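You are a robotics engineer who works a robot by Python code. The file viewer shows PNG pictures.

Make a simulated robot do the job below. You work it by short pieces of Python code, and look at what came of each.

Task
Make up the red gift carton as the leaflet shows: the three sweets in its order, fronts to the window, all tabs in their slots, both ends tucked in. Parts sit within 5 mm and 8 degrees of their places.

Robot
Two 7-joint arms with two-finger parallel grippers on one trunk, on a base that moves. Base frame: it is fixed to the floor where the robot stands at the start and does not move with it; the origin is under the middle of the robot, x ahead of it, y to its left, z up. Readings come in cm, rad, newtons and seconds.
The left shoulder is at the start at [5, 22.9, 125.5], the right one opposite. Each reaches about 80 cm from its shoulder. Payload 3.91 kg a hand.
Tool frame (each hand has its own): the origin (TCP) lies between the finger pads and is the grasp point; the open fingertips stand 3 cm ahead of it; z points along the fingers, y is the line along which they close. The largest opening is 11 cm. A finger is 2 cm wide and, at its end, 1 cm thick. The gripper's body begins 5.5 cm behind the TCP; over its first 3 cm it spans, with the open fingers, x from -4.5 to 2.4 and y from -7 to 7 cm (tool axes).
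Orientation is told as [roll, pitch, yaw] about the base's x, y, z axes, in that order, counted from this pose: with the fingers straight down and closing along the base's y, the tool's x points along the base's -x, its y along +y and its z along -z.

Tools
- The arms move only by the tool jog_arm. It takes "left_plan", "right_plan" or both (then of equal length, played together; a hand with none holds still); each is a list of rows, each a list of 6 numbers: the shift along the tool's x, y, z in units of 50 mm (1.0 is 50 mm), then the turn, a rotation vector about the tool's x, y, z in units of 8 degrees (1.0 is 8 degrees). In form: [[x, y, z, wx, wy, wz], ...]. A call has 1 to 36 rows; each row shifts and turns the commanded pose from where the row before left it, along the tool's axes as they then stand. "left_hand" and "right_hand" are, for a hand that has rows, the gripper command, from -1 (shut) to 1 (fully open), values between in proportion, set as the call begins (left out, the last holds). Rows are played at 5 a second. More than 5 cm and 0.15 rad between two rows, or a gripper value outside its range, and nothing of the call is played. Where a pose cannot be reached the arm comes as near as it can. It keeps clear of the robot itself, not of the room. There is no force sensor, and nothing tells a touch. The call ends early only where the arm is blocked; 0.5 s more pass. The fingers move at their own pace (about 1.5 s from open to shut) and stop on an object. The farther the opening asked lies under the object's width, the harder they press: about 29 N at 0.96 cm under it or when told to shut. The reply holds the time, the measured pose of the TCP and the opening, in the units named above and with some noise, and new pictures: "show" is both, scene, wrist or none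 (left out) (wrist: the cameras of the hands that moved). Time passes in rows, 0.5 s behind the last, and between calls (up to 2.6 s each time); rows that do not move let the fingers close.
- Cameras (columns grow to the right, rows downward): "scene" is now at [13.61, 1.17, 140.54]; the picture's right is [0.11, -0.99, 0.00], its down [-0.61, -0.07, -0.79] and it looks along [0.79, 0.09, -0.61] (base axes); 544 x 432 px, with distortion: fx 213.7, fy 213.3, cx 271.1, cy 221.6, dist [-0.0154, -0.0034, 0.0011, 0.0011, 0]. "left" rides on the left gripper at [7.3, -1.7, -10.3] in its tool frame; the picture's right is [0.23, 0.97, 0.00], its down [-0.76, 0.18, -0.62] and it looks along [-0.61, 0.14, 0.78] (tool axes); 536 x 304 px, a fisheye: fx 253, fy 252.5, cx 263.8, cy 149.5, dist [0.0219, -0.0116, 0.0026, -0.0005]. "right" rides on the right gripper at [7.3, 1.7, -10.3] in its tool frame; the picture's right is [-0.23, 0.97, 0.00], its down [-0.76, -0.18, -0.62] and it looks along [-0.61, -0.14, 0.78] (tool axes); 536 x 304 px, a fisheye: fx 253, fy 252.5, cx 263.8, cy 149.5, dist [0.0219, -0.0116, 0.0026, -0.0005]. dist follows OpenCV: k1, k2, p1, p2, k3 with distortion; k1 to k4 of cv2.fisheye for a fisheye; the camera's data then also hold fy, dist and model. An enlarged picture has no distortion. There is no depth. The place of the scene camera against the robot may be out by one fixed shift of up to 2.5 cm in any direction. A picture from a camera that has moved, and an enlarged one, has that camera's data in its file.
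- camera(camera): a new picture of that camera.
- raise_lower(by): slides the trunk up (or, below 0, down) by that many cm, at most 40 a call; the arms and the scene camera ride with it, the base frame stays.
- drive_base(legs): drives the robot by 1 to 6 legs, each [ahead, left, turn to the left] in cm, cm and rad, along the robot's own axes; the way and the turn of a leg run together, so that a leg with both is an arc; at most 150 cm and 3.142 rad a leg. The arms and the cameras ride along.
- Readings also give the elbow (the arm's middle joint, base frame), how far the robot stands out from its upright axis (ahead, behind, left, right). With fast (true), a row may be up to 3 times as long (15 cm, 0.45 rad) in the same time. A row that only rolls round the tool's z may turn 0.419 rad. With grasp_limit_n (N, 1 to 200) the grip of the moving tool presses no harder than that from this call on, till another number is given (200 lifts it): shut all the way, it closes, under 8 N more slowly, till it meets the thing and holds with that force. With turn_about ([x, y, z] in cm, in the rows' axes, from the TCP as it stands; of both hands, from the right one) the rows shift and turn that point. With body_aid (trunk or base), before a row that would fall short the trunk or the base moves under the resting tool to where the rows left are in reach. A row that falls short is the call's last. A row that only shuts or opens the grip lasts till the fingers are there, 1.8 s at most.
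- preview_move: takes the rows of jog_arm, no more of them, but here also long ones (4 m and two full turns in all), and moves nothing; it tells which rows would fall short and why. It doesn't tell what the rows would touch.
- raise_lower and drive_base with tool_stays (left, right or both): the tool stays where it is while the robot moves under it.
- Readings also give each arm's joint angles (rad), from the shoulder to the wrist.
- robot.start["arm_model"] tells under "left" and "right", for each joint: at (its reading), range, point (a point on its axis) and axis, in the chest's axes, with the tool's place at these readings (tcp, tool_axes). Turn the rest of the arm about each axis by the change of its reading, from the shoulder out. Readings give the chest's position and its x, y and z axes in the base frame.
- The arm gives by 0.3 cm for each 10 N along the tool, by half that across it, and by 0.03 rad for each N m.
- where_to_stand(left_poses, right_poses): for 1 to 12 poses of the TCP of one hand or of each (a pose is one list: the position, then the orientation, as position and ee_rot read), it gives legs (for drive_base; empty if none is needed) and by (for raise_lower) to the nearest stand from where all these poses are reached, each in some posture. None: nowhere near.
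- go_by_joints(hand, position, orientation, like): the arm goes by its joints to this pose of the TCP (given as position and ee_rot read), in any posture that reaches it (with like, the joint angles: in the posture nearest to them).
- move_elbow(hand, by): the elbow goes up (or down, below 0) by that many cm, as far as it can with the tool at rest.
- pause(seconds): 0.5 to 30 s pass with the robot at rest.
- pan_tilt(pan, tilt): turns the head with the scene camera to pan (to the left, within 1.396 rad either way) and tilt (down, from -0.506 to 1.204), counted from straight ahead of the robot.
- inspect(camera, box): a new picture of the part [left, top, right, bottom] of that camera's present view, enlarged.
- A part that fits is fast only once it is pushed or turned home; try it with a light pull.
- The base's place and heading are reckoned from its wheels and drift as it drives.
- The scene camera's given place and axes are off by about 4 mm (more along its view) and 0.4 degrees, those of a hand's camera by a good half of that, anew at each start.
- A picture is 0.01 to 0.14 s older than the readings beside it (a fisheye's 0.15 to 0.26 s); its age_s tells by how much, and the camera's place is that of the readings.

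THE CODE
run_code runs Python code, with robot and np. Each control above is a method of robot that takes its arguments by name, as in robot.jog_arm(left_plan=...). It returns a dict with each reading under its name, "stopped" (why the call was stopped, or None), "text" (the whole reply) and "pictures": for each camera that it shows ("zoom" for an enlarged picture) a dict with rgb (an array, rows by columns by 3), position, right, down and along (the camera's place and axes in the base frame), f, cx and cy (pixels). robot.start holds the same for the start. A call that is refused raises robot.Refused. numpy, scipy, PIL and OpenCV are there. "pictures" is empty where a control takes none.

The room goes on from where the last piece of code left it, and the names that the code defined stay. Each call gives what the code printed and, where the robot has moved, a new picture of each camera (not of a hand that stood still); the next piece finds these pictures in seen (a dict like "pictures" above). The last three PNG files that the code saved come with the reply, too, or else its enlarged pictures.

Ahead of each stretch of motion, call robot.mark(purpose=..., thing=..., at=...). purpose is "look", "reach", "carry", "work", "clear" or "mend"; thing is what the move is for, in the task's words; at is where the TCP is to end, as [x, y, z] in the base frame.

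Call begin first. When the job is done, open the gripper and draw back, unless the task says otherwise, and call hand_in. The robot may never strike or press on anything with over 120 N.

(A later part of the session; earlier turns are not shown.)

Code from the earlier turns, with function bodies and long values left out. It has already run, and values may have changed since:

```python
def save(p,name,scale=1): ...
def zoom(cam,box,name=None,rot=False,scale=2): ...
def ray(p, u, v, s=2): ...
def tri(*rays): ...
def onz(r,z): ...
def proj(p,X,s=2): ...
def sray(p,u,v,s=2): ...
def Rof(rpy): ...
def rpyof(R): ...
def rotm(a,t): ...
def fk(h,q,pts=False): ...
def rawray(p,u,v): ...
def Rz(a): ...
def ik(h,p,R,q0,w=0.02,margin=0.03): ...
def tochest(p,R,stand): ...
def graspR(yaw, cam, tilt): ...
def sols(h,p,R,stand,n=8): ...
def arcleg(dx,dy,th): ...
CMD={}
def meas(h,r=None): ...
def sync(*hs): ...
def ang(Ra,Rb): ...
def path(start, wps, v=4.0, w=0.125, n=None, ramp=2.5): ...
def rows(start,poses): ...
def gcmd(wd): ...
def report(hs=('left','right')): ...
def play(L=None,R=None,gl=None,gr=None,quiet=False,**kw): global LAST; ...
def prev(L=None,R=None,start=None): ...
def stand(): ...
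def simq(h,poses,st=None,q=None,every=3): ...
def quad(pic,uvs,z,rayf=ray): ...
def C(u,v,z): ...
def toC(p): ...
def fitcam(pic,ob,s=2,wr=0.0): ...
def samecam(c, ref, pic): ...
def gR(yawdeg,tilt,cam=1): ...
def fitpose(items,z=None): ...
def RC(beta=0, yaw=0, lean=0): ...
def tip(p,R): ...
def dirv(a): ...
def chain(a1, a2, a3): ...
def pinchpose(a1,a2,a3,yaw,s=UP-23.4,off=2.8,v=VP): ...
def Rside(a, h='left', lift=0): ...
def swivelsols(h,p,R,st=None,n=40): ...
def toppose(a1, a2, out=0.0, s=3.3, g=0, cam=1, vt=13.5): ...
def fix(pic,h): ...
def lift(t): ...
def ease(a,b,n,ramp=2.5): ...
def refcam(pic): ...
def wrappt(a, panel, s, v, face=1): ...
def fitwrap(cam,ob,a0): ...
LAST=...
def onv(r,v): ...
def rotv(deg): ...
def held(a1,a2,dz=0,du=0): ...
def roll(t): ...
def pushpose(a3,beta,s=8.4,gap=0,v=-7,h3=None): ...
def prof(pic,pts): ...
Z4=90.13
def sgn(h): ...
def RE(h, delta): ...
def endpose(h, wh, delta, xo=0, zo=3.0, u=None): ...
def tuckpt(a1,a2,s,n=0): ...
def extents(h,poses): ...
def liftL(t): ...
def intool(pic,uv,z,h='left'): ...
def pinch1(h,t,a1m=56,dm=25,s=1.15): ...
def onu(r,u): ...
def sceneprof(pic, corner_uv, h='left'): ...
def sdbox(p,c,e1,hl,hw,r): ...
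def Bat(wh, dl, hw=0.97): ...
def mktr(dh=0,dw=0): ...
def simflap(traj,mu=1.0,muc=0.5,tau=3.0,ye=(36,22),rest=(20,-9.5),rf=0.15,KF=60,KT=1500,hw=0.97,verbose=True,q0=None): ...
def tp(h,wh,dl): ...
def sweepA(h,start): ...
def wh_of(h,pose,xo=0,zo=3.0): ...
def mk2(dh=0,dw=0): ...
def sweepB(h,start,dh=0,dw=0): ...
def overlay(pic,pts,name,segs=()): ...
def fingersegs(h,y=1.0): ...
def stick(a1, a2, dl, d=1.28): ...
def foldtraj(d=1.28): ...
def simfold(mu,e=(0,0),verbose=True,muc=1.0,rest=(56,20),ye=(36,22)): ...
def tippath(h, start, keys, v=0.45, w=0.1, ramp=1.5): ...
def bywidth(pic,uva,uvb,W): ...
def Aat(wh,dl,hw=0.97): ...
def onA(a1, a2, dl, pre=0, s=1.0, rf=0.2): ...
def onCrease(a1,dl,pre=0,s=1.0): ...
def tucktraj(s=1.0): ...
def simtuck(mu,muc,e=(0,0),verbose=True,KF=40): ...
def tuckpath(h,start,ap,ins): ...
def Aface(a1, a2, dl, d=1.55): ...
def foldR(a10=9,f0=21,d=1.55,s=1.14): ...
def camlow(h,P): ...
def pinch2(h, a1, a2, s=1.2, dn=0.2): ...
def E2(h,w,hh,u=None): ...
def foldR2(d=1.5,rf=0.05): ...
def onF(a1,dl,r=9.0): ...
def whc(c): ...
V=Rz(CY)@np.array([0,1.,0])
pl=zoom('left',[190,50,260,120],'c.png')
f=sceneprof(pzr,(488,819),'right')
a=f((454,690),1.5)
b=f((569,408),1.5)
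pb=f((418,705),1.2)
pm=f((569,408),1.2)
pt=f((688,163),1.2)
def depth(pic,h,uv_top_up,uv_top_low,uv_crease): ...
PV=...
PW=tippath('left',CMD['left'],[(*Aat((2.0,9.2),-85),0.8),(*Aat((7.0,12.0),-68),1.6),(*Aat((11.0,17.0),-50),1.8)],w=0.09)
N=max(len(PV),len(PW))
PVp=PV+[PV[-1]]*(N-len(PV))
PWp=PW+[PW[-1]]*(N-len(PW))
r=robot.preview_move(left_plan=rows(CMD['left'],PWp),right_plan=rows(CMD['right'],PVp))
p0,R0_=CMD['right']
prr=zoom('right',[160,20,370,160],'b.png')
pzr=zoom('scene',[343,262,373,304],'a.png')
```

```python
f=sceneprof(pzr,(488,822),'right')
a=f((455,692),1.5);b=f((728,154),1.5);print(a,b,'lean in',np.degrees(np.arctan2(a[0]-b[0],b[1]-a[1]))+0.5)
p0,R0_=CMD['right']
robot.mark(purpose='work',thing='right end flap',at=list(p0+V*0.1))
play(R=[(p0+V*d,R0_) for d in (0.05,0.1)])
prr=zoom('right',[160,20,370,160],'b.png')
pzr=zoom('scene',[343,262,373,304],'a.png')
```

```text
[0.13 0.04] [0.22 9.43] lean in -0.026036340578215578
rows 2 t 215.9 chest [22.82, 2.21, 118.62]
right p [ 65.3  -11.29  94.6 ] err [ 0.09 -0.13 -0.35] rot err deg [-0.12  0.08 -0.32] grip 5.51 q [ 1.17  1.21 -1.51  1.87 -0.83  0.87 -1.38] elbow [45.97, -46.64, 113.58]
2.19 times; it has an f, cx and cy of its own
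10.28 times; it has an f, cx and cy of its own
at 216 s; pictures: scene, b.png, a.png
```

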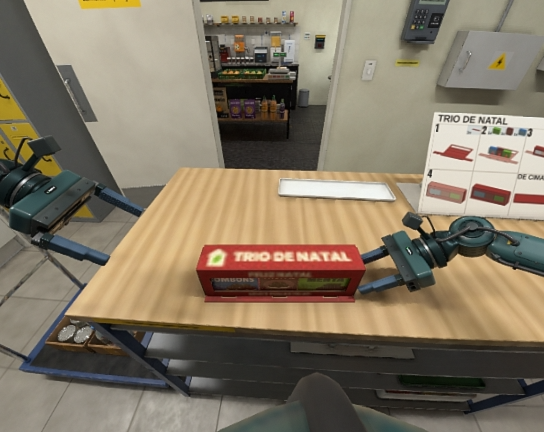

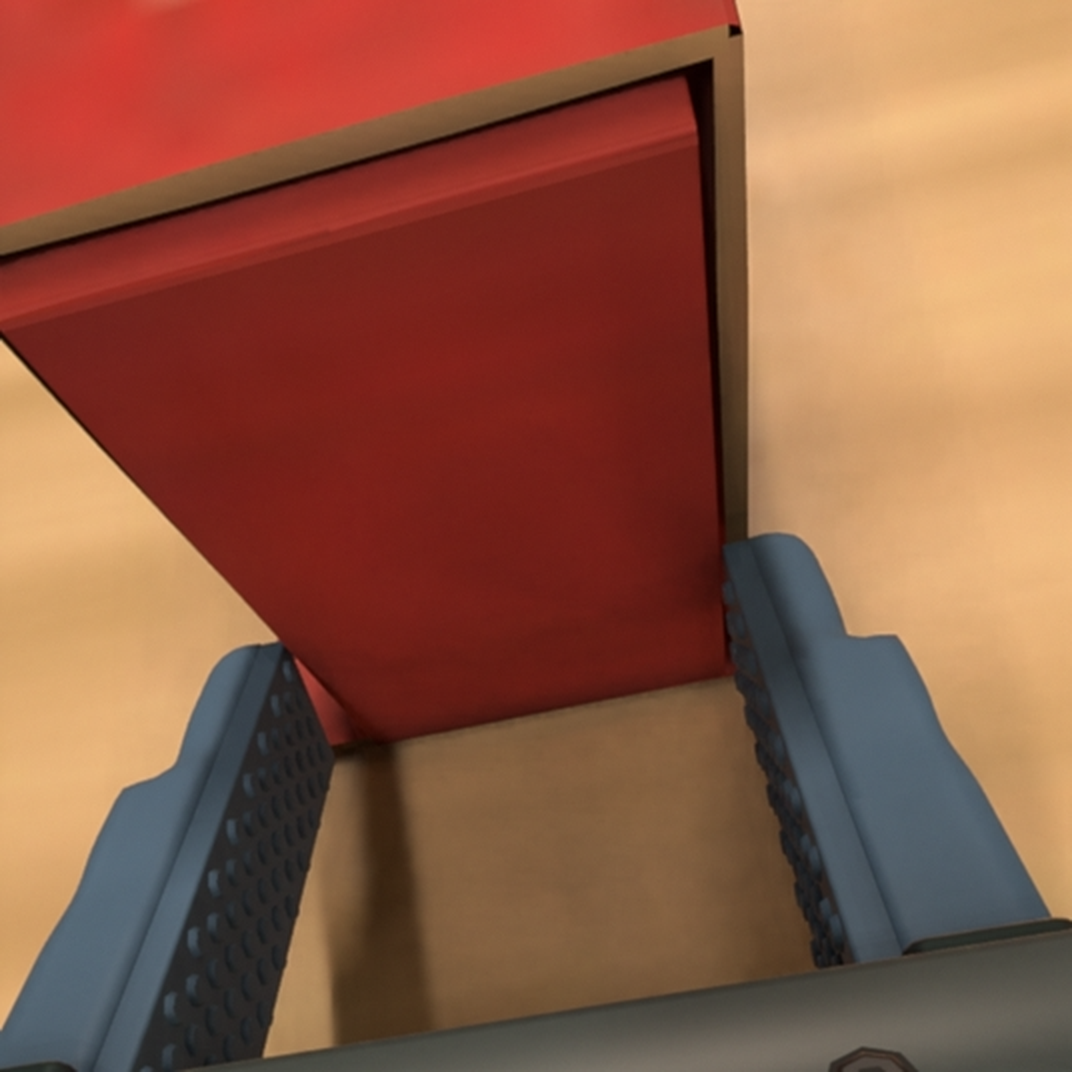

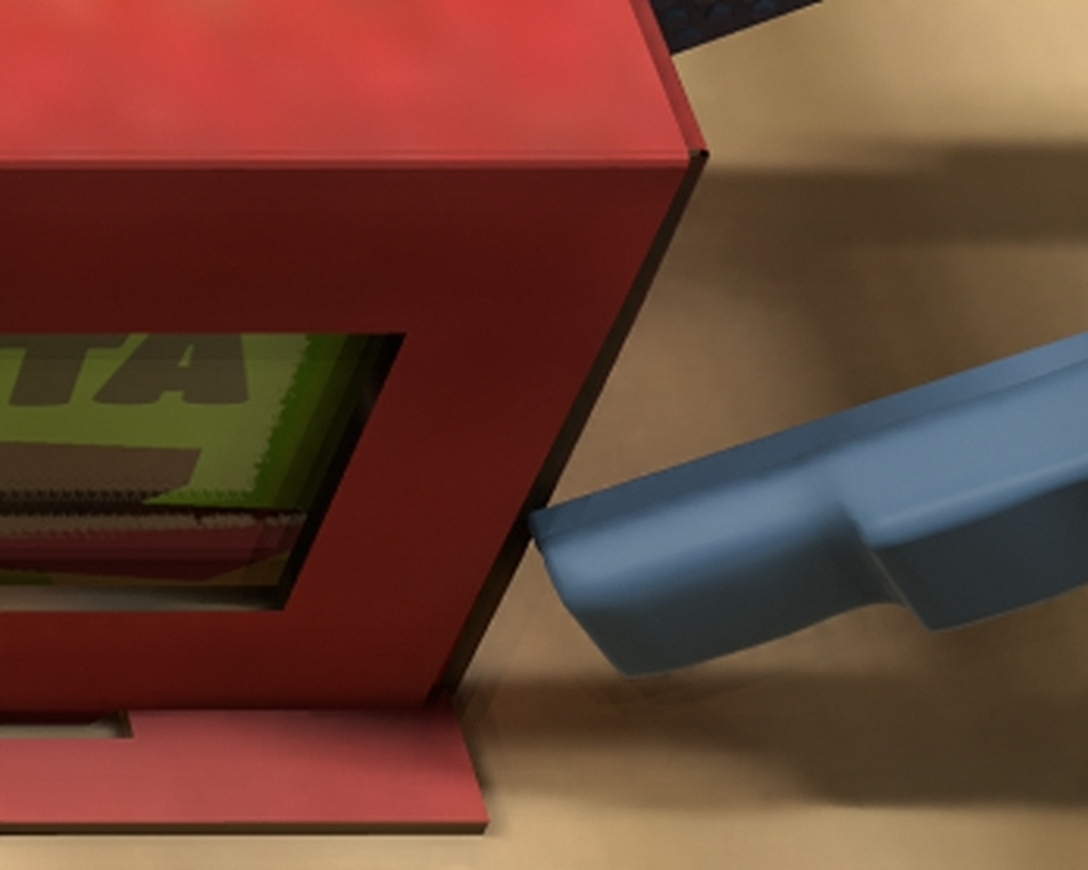

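```python
PX=[CMD['right']]*3+tippath('right',CMD['right'],[(*Aat((1.8,5.3),-55),0.9),(*Aat((7.0,11.0),-52),1.8),(*Aat((11.0,17.2),-50),1.9)],w=0.09)
r=robot.preview_move(right_plan=rows(CMD['right'],PX));print(r['text'])
if 'every row is in reach' in r['text']:
    robot.mark(purpose='clear',thing='red gift carton',at=list(PX[-1][0]))
    play(R=PX,gr=11,grasp_limit_n=28)
    pzm=zoom('scene',[190,235,375,315],'a.png')
    pzr=zoom('scene',[343,262,373,304],'b.png')
    pzl=zoom('scene',[420,110,544,225],'c.png')
```

```text
every row is in reach
rows 16 t 220.3 chest [22.82, 2.22, 118.61]
right p [ 66.59 -22.48 108.07] err [ 0.02 -0.13 -0.45] rot err deg [ 0.25  0.03 -0.12] grip 11.02 q [ 1.38  1.42 -1.3   1.78 -0.75  1.36 -1.27] elbow [40.94, -49.16, 117.74]
2.93 times; it has an f, cx and cy of its own
10.28 times; it has an f, cx and cy of its own
3.60 times; it has an f, cx and cy of its own
at 220 s; pictures: scene, right, a.png, b.png, c.png
```

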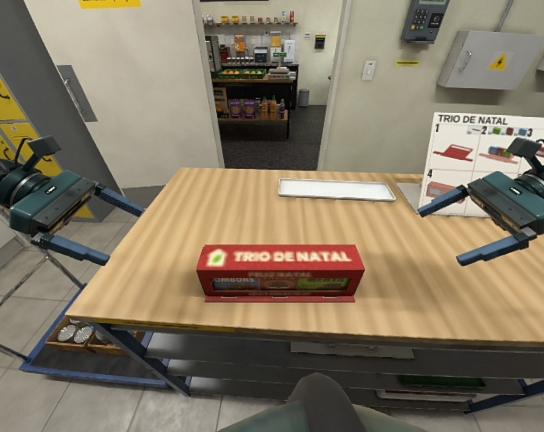

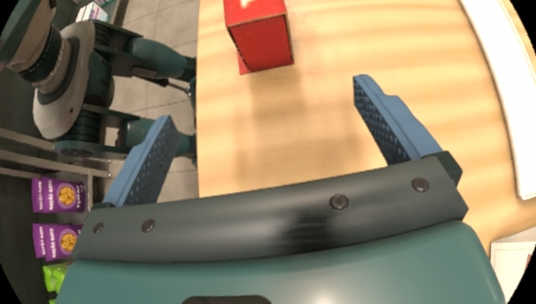

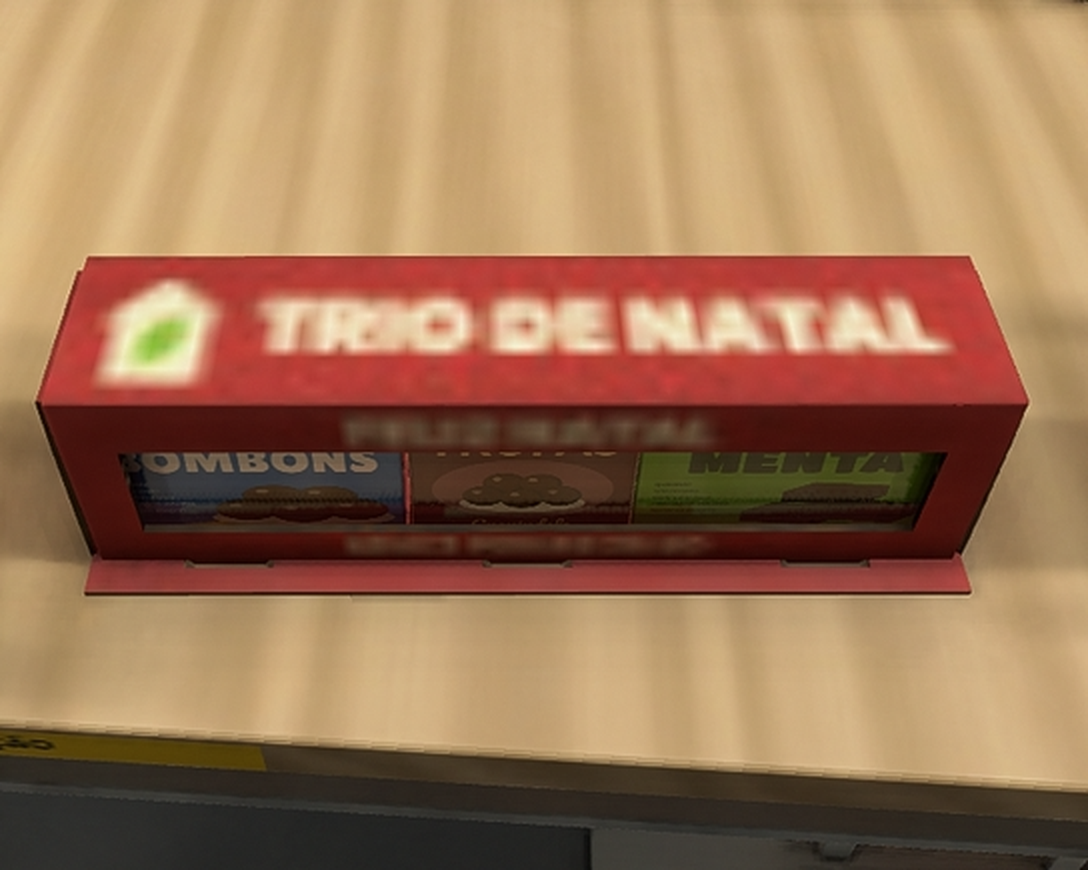

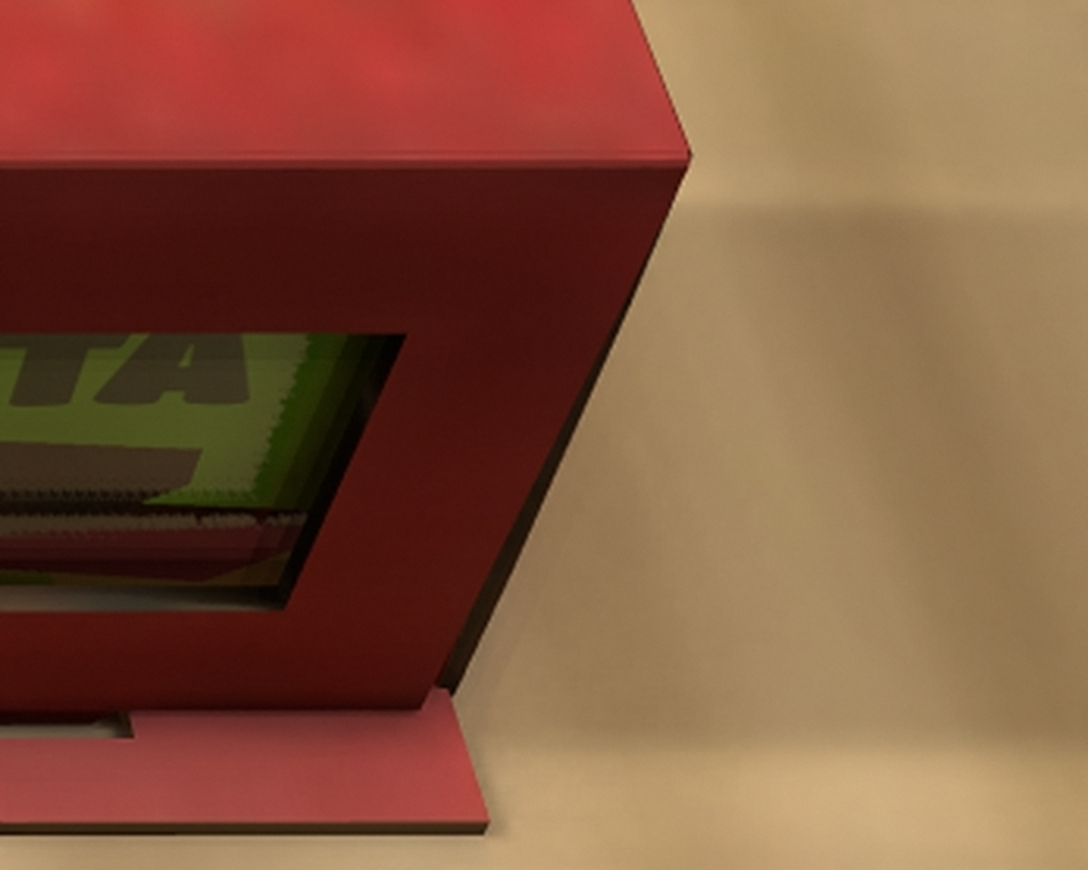

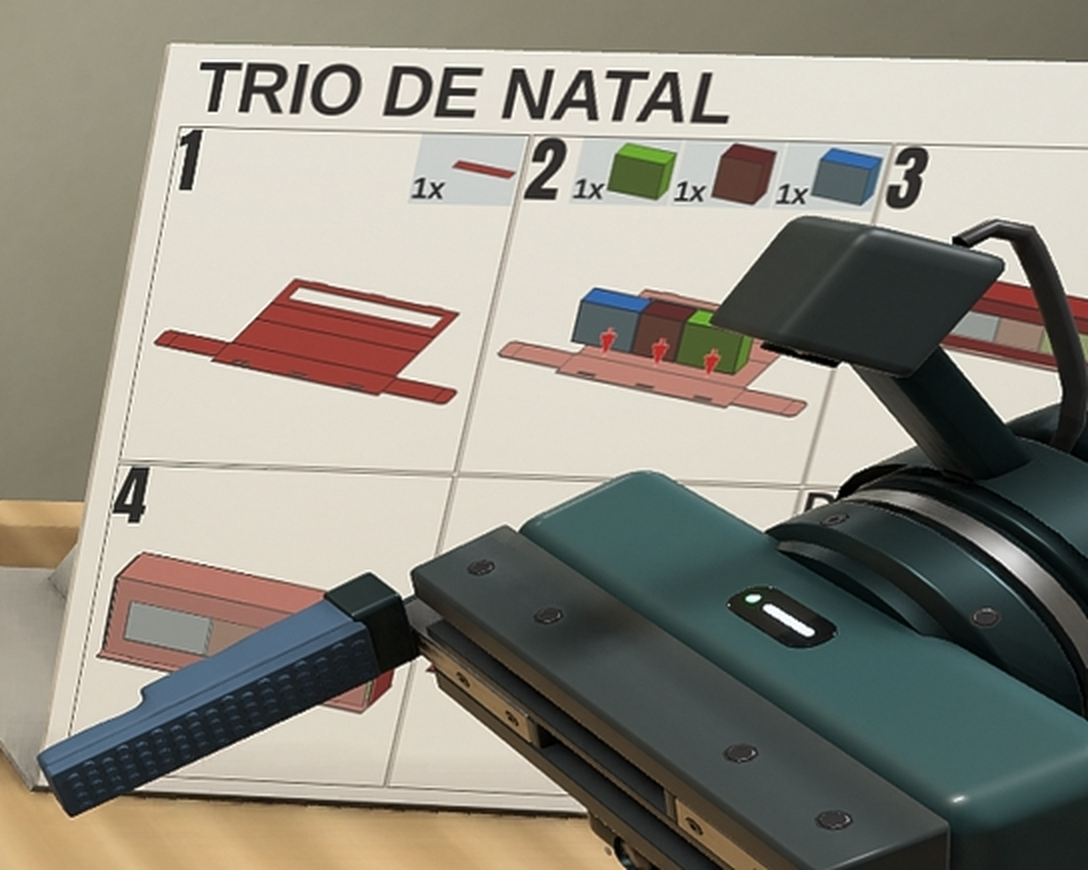

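```python
robot.pause(seconds=3)
pzr=zoom('scene',[343,262,373,304],'b.png')
pzm=zoom('scene',[205,268,355,308],'a.png',scale=3)
pz=zoom('scene',[188,255,228,305],'c.png')
f=sceneprof(pzr,(489,822),'right')
a=f((455,692),1.5);b=f((691,156),1.5);print(a,b,'right lean in',np.degrees(np.arctan2(a[0]-b[0],b[1]-a[1]))+0.5)
```

```text
10.28 times; it has an f, cx and cy of its own
3.62 times; it has an f, cx and cy of its own
8.63 times; it has an f, cx and cy of its own
[0.12 0.04] [-0.12  9.4 ] right lean in 1.997629691920745
at 223 s; pictures: scene, b.png, a.png, c.png
```

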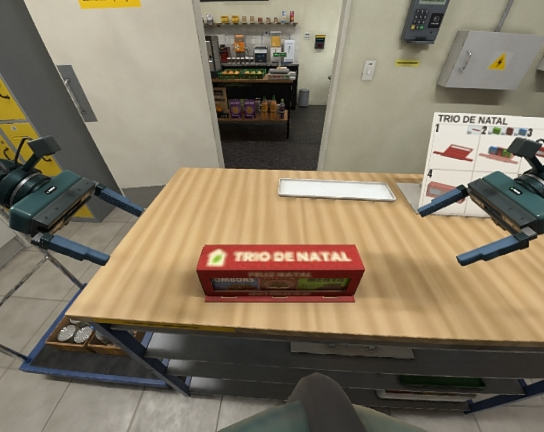

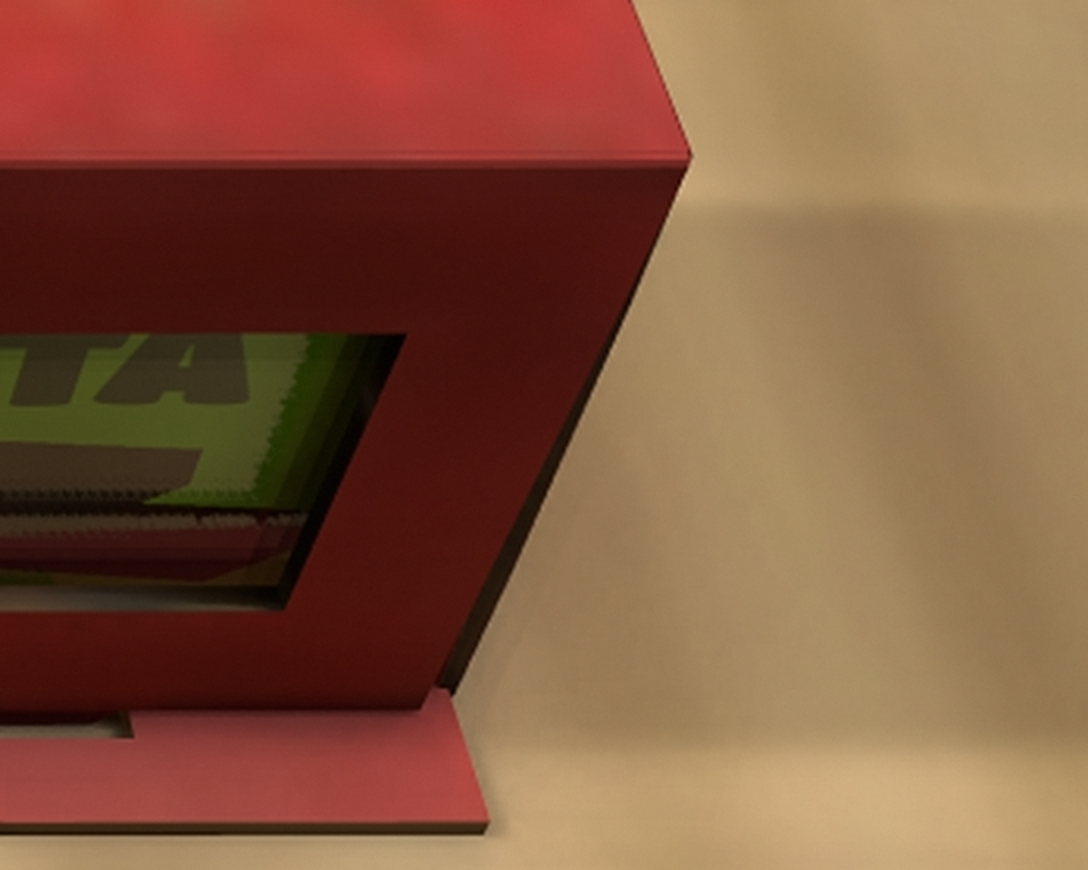

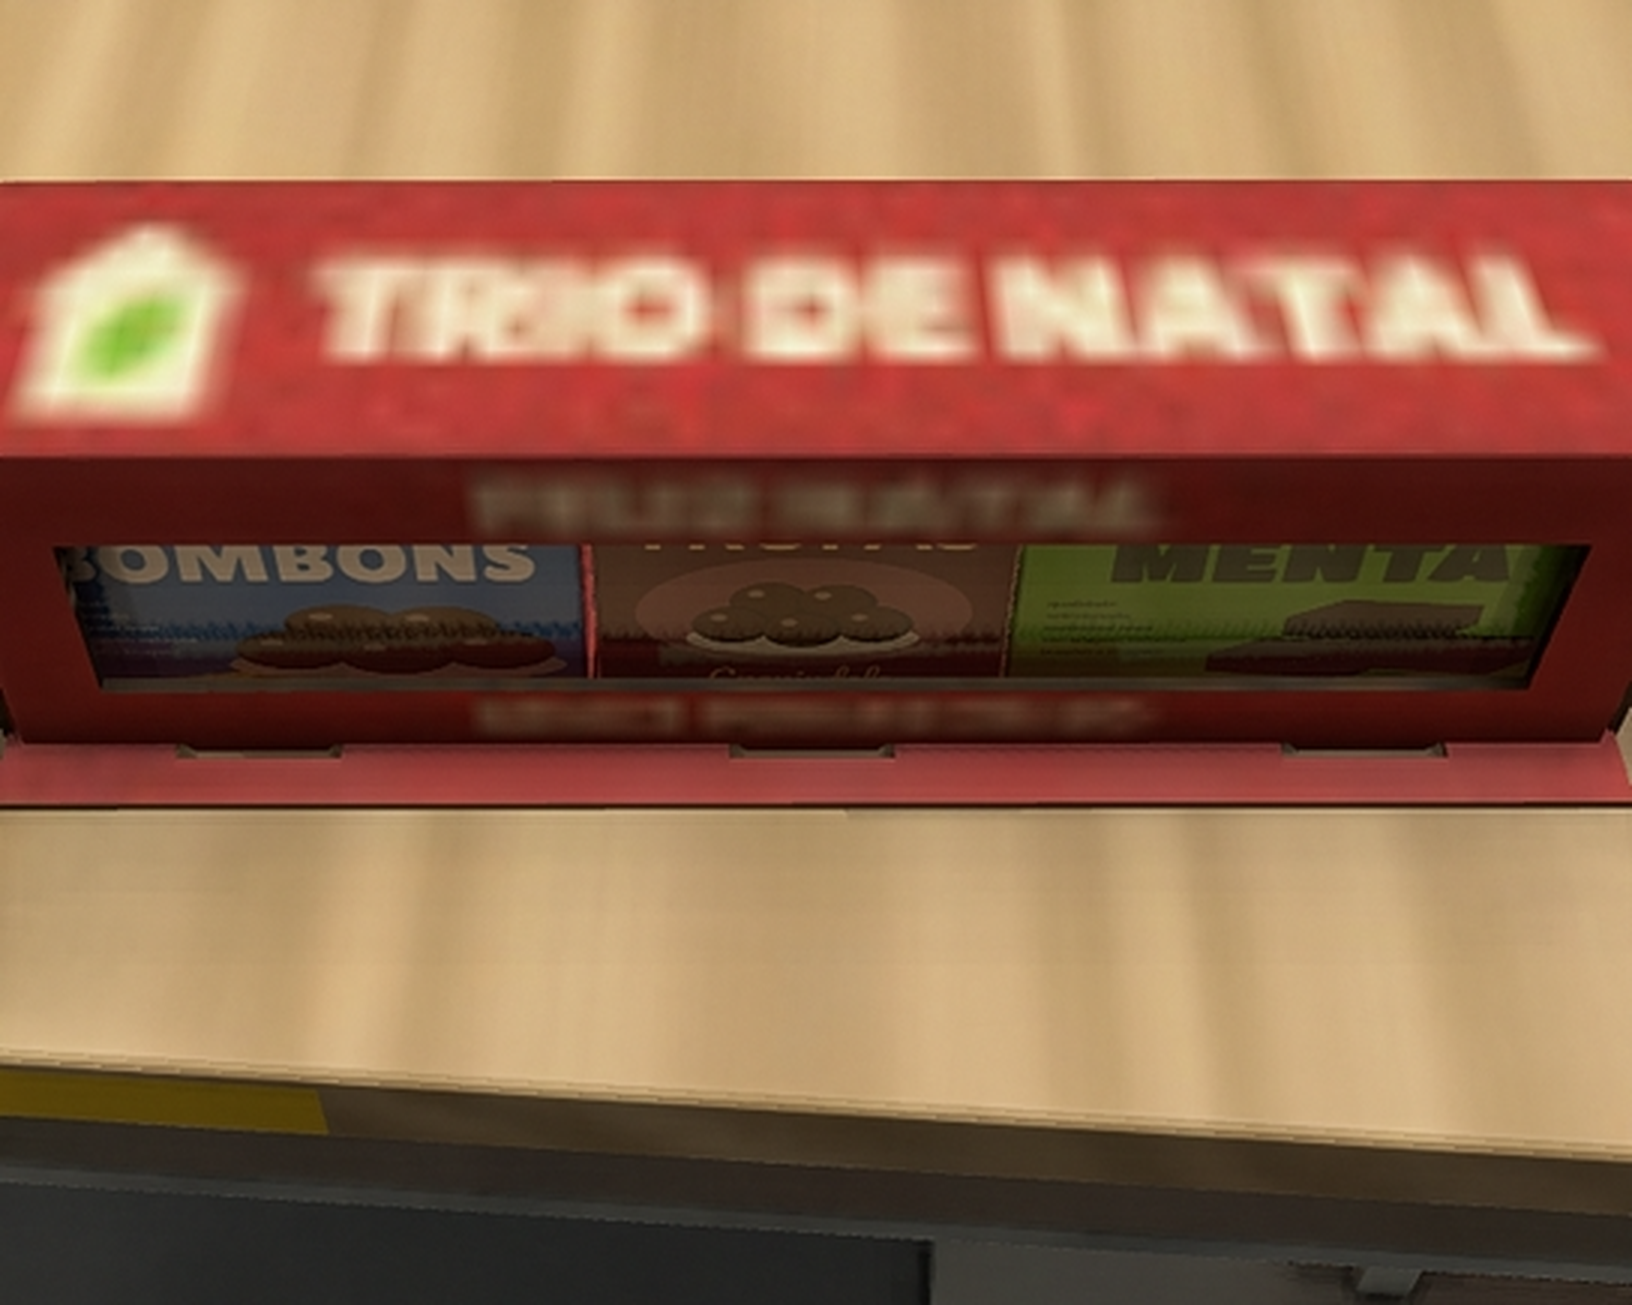

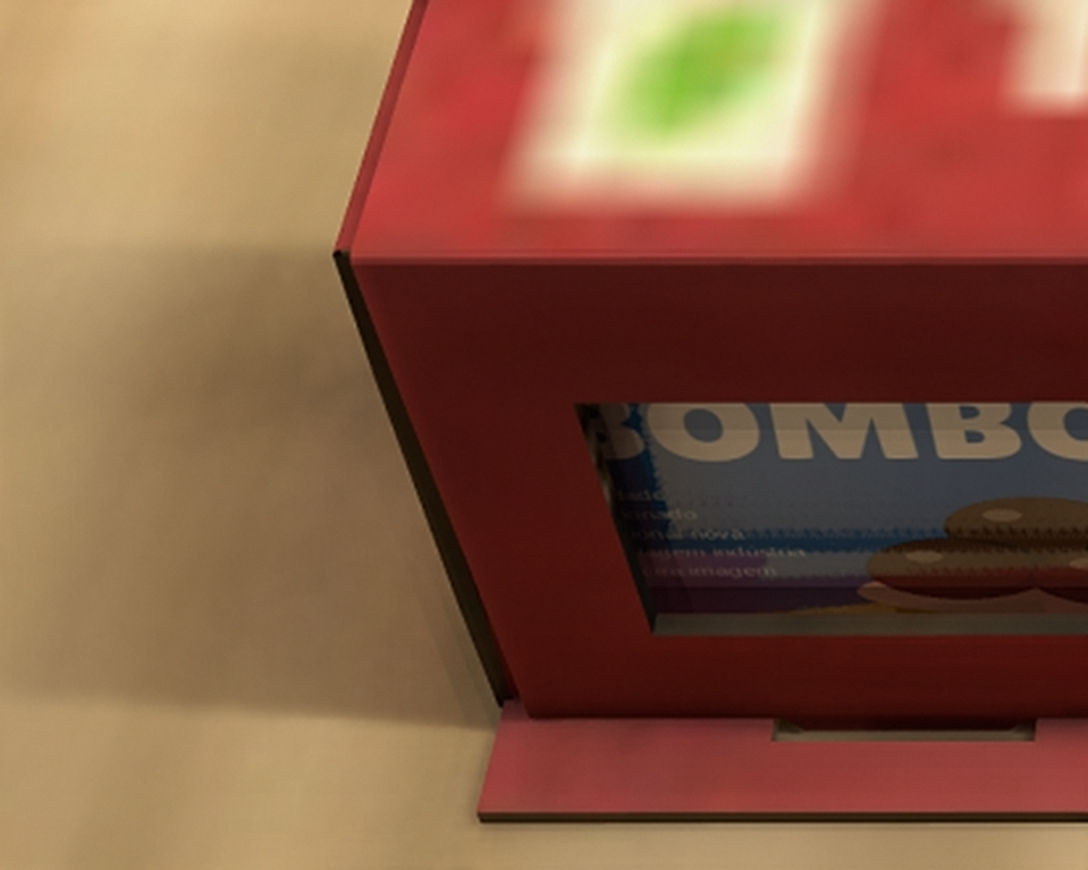

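Request:
hand_in()

```text
Handed in.
```

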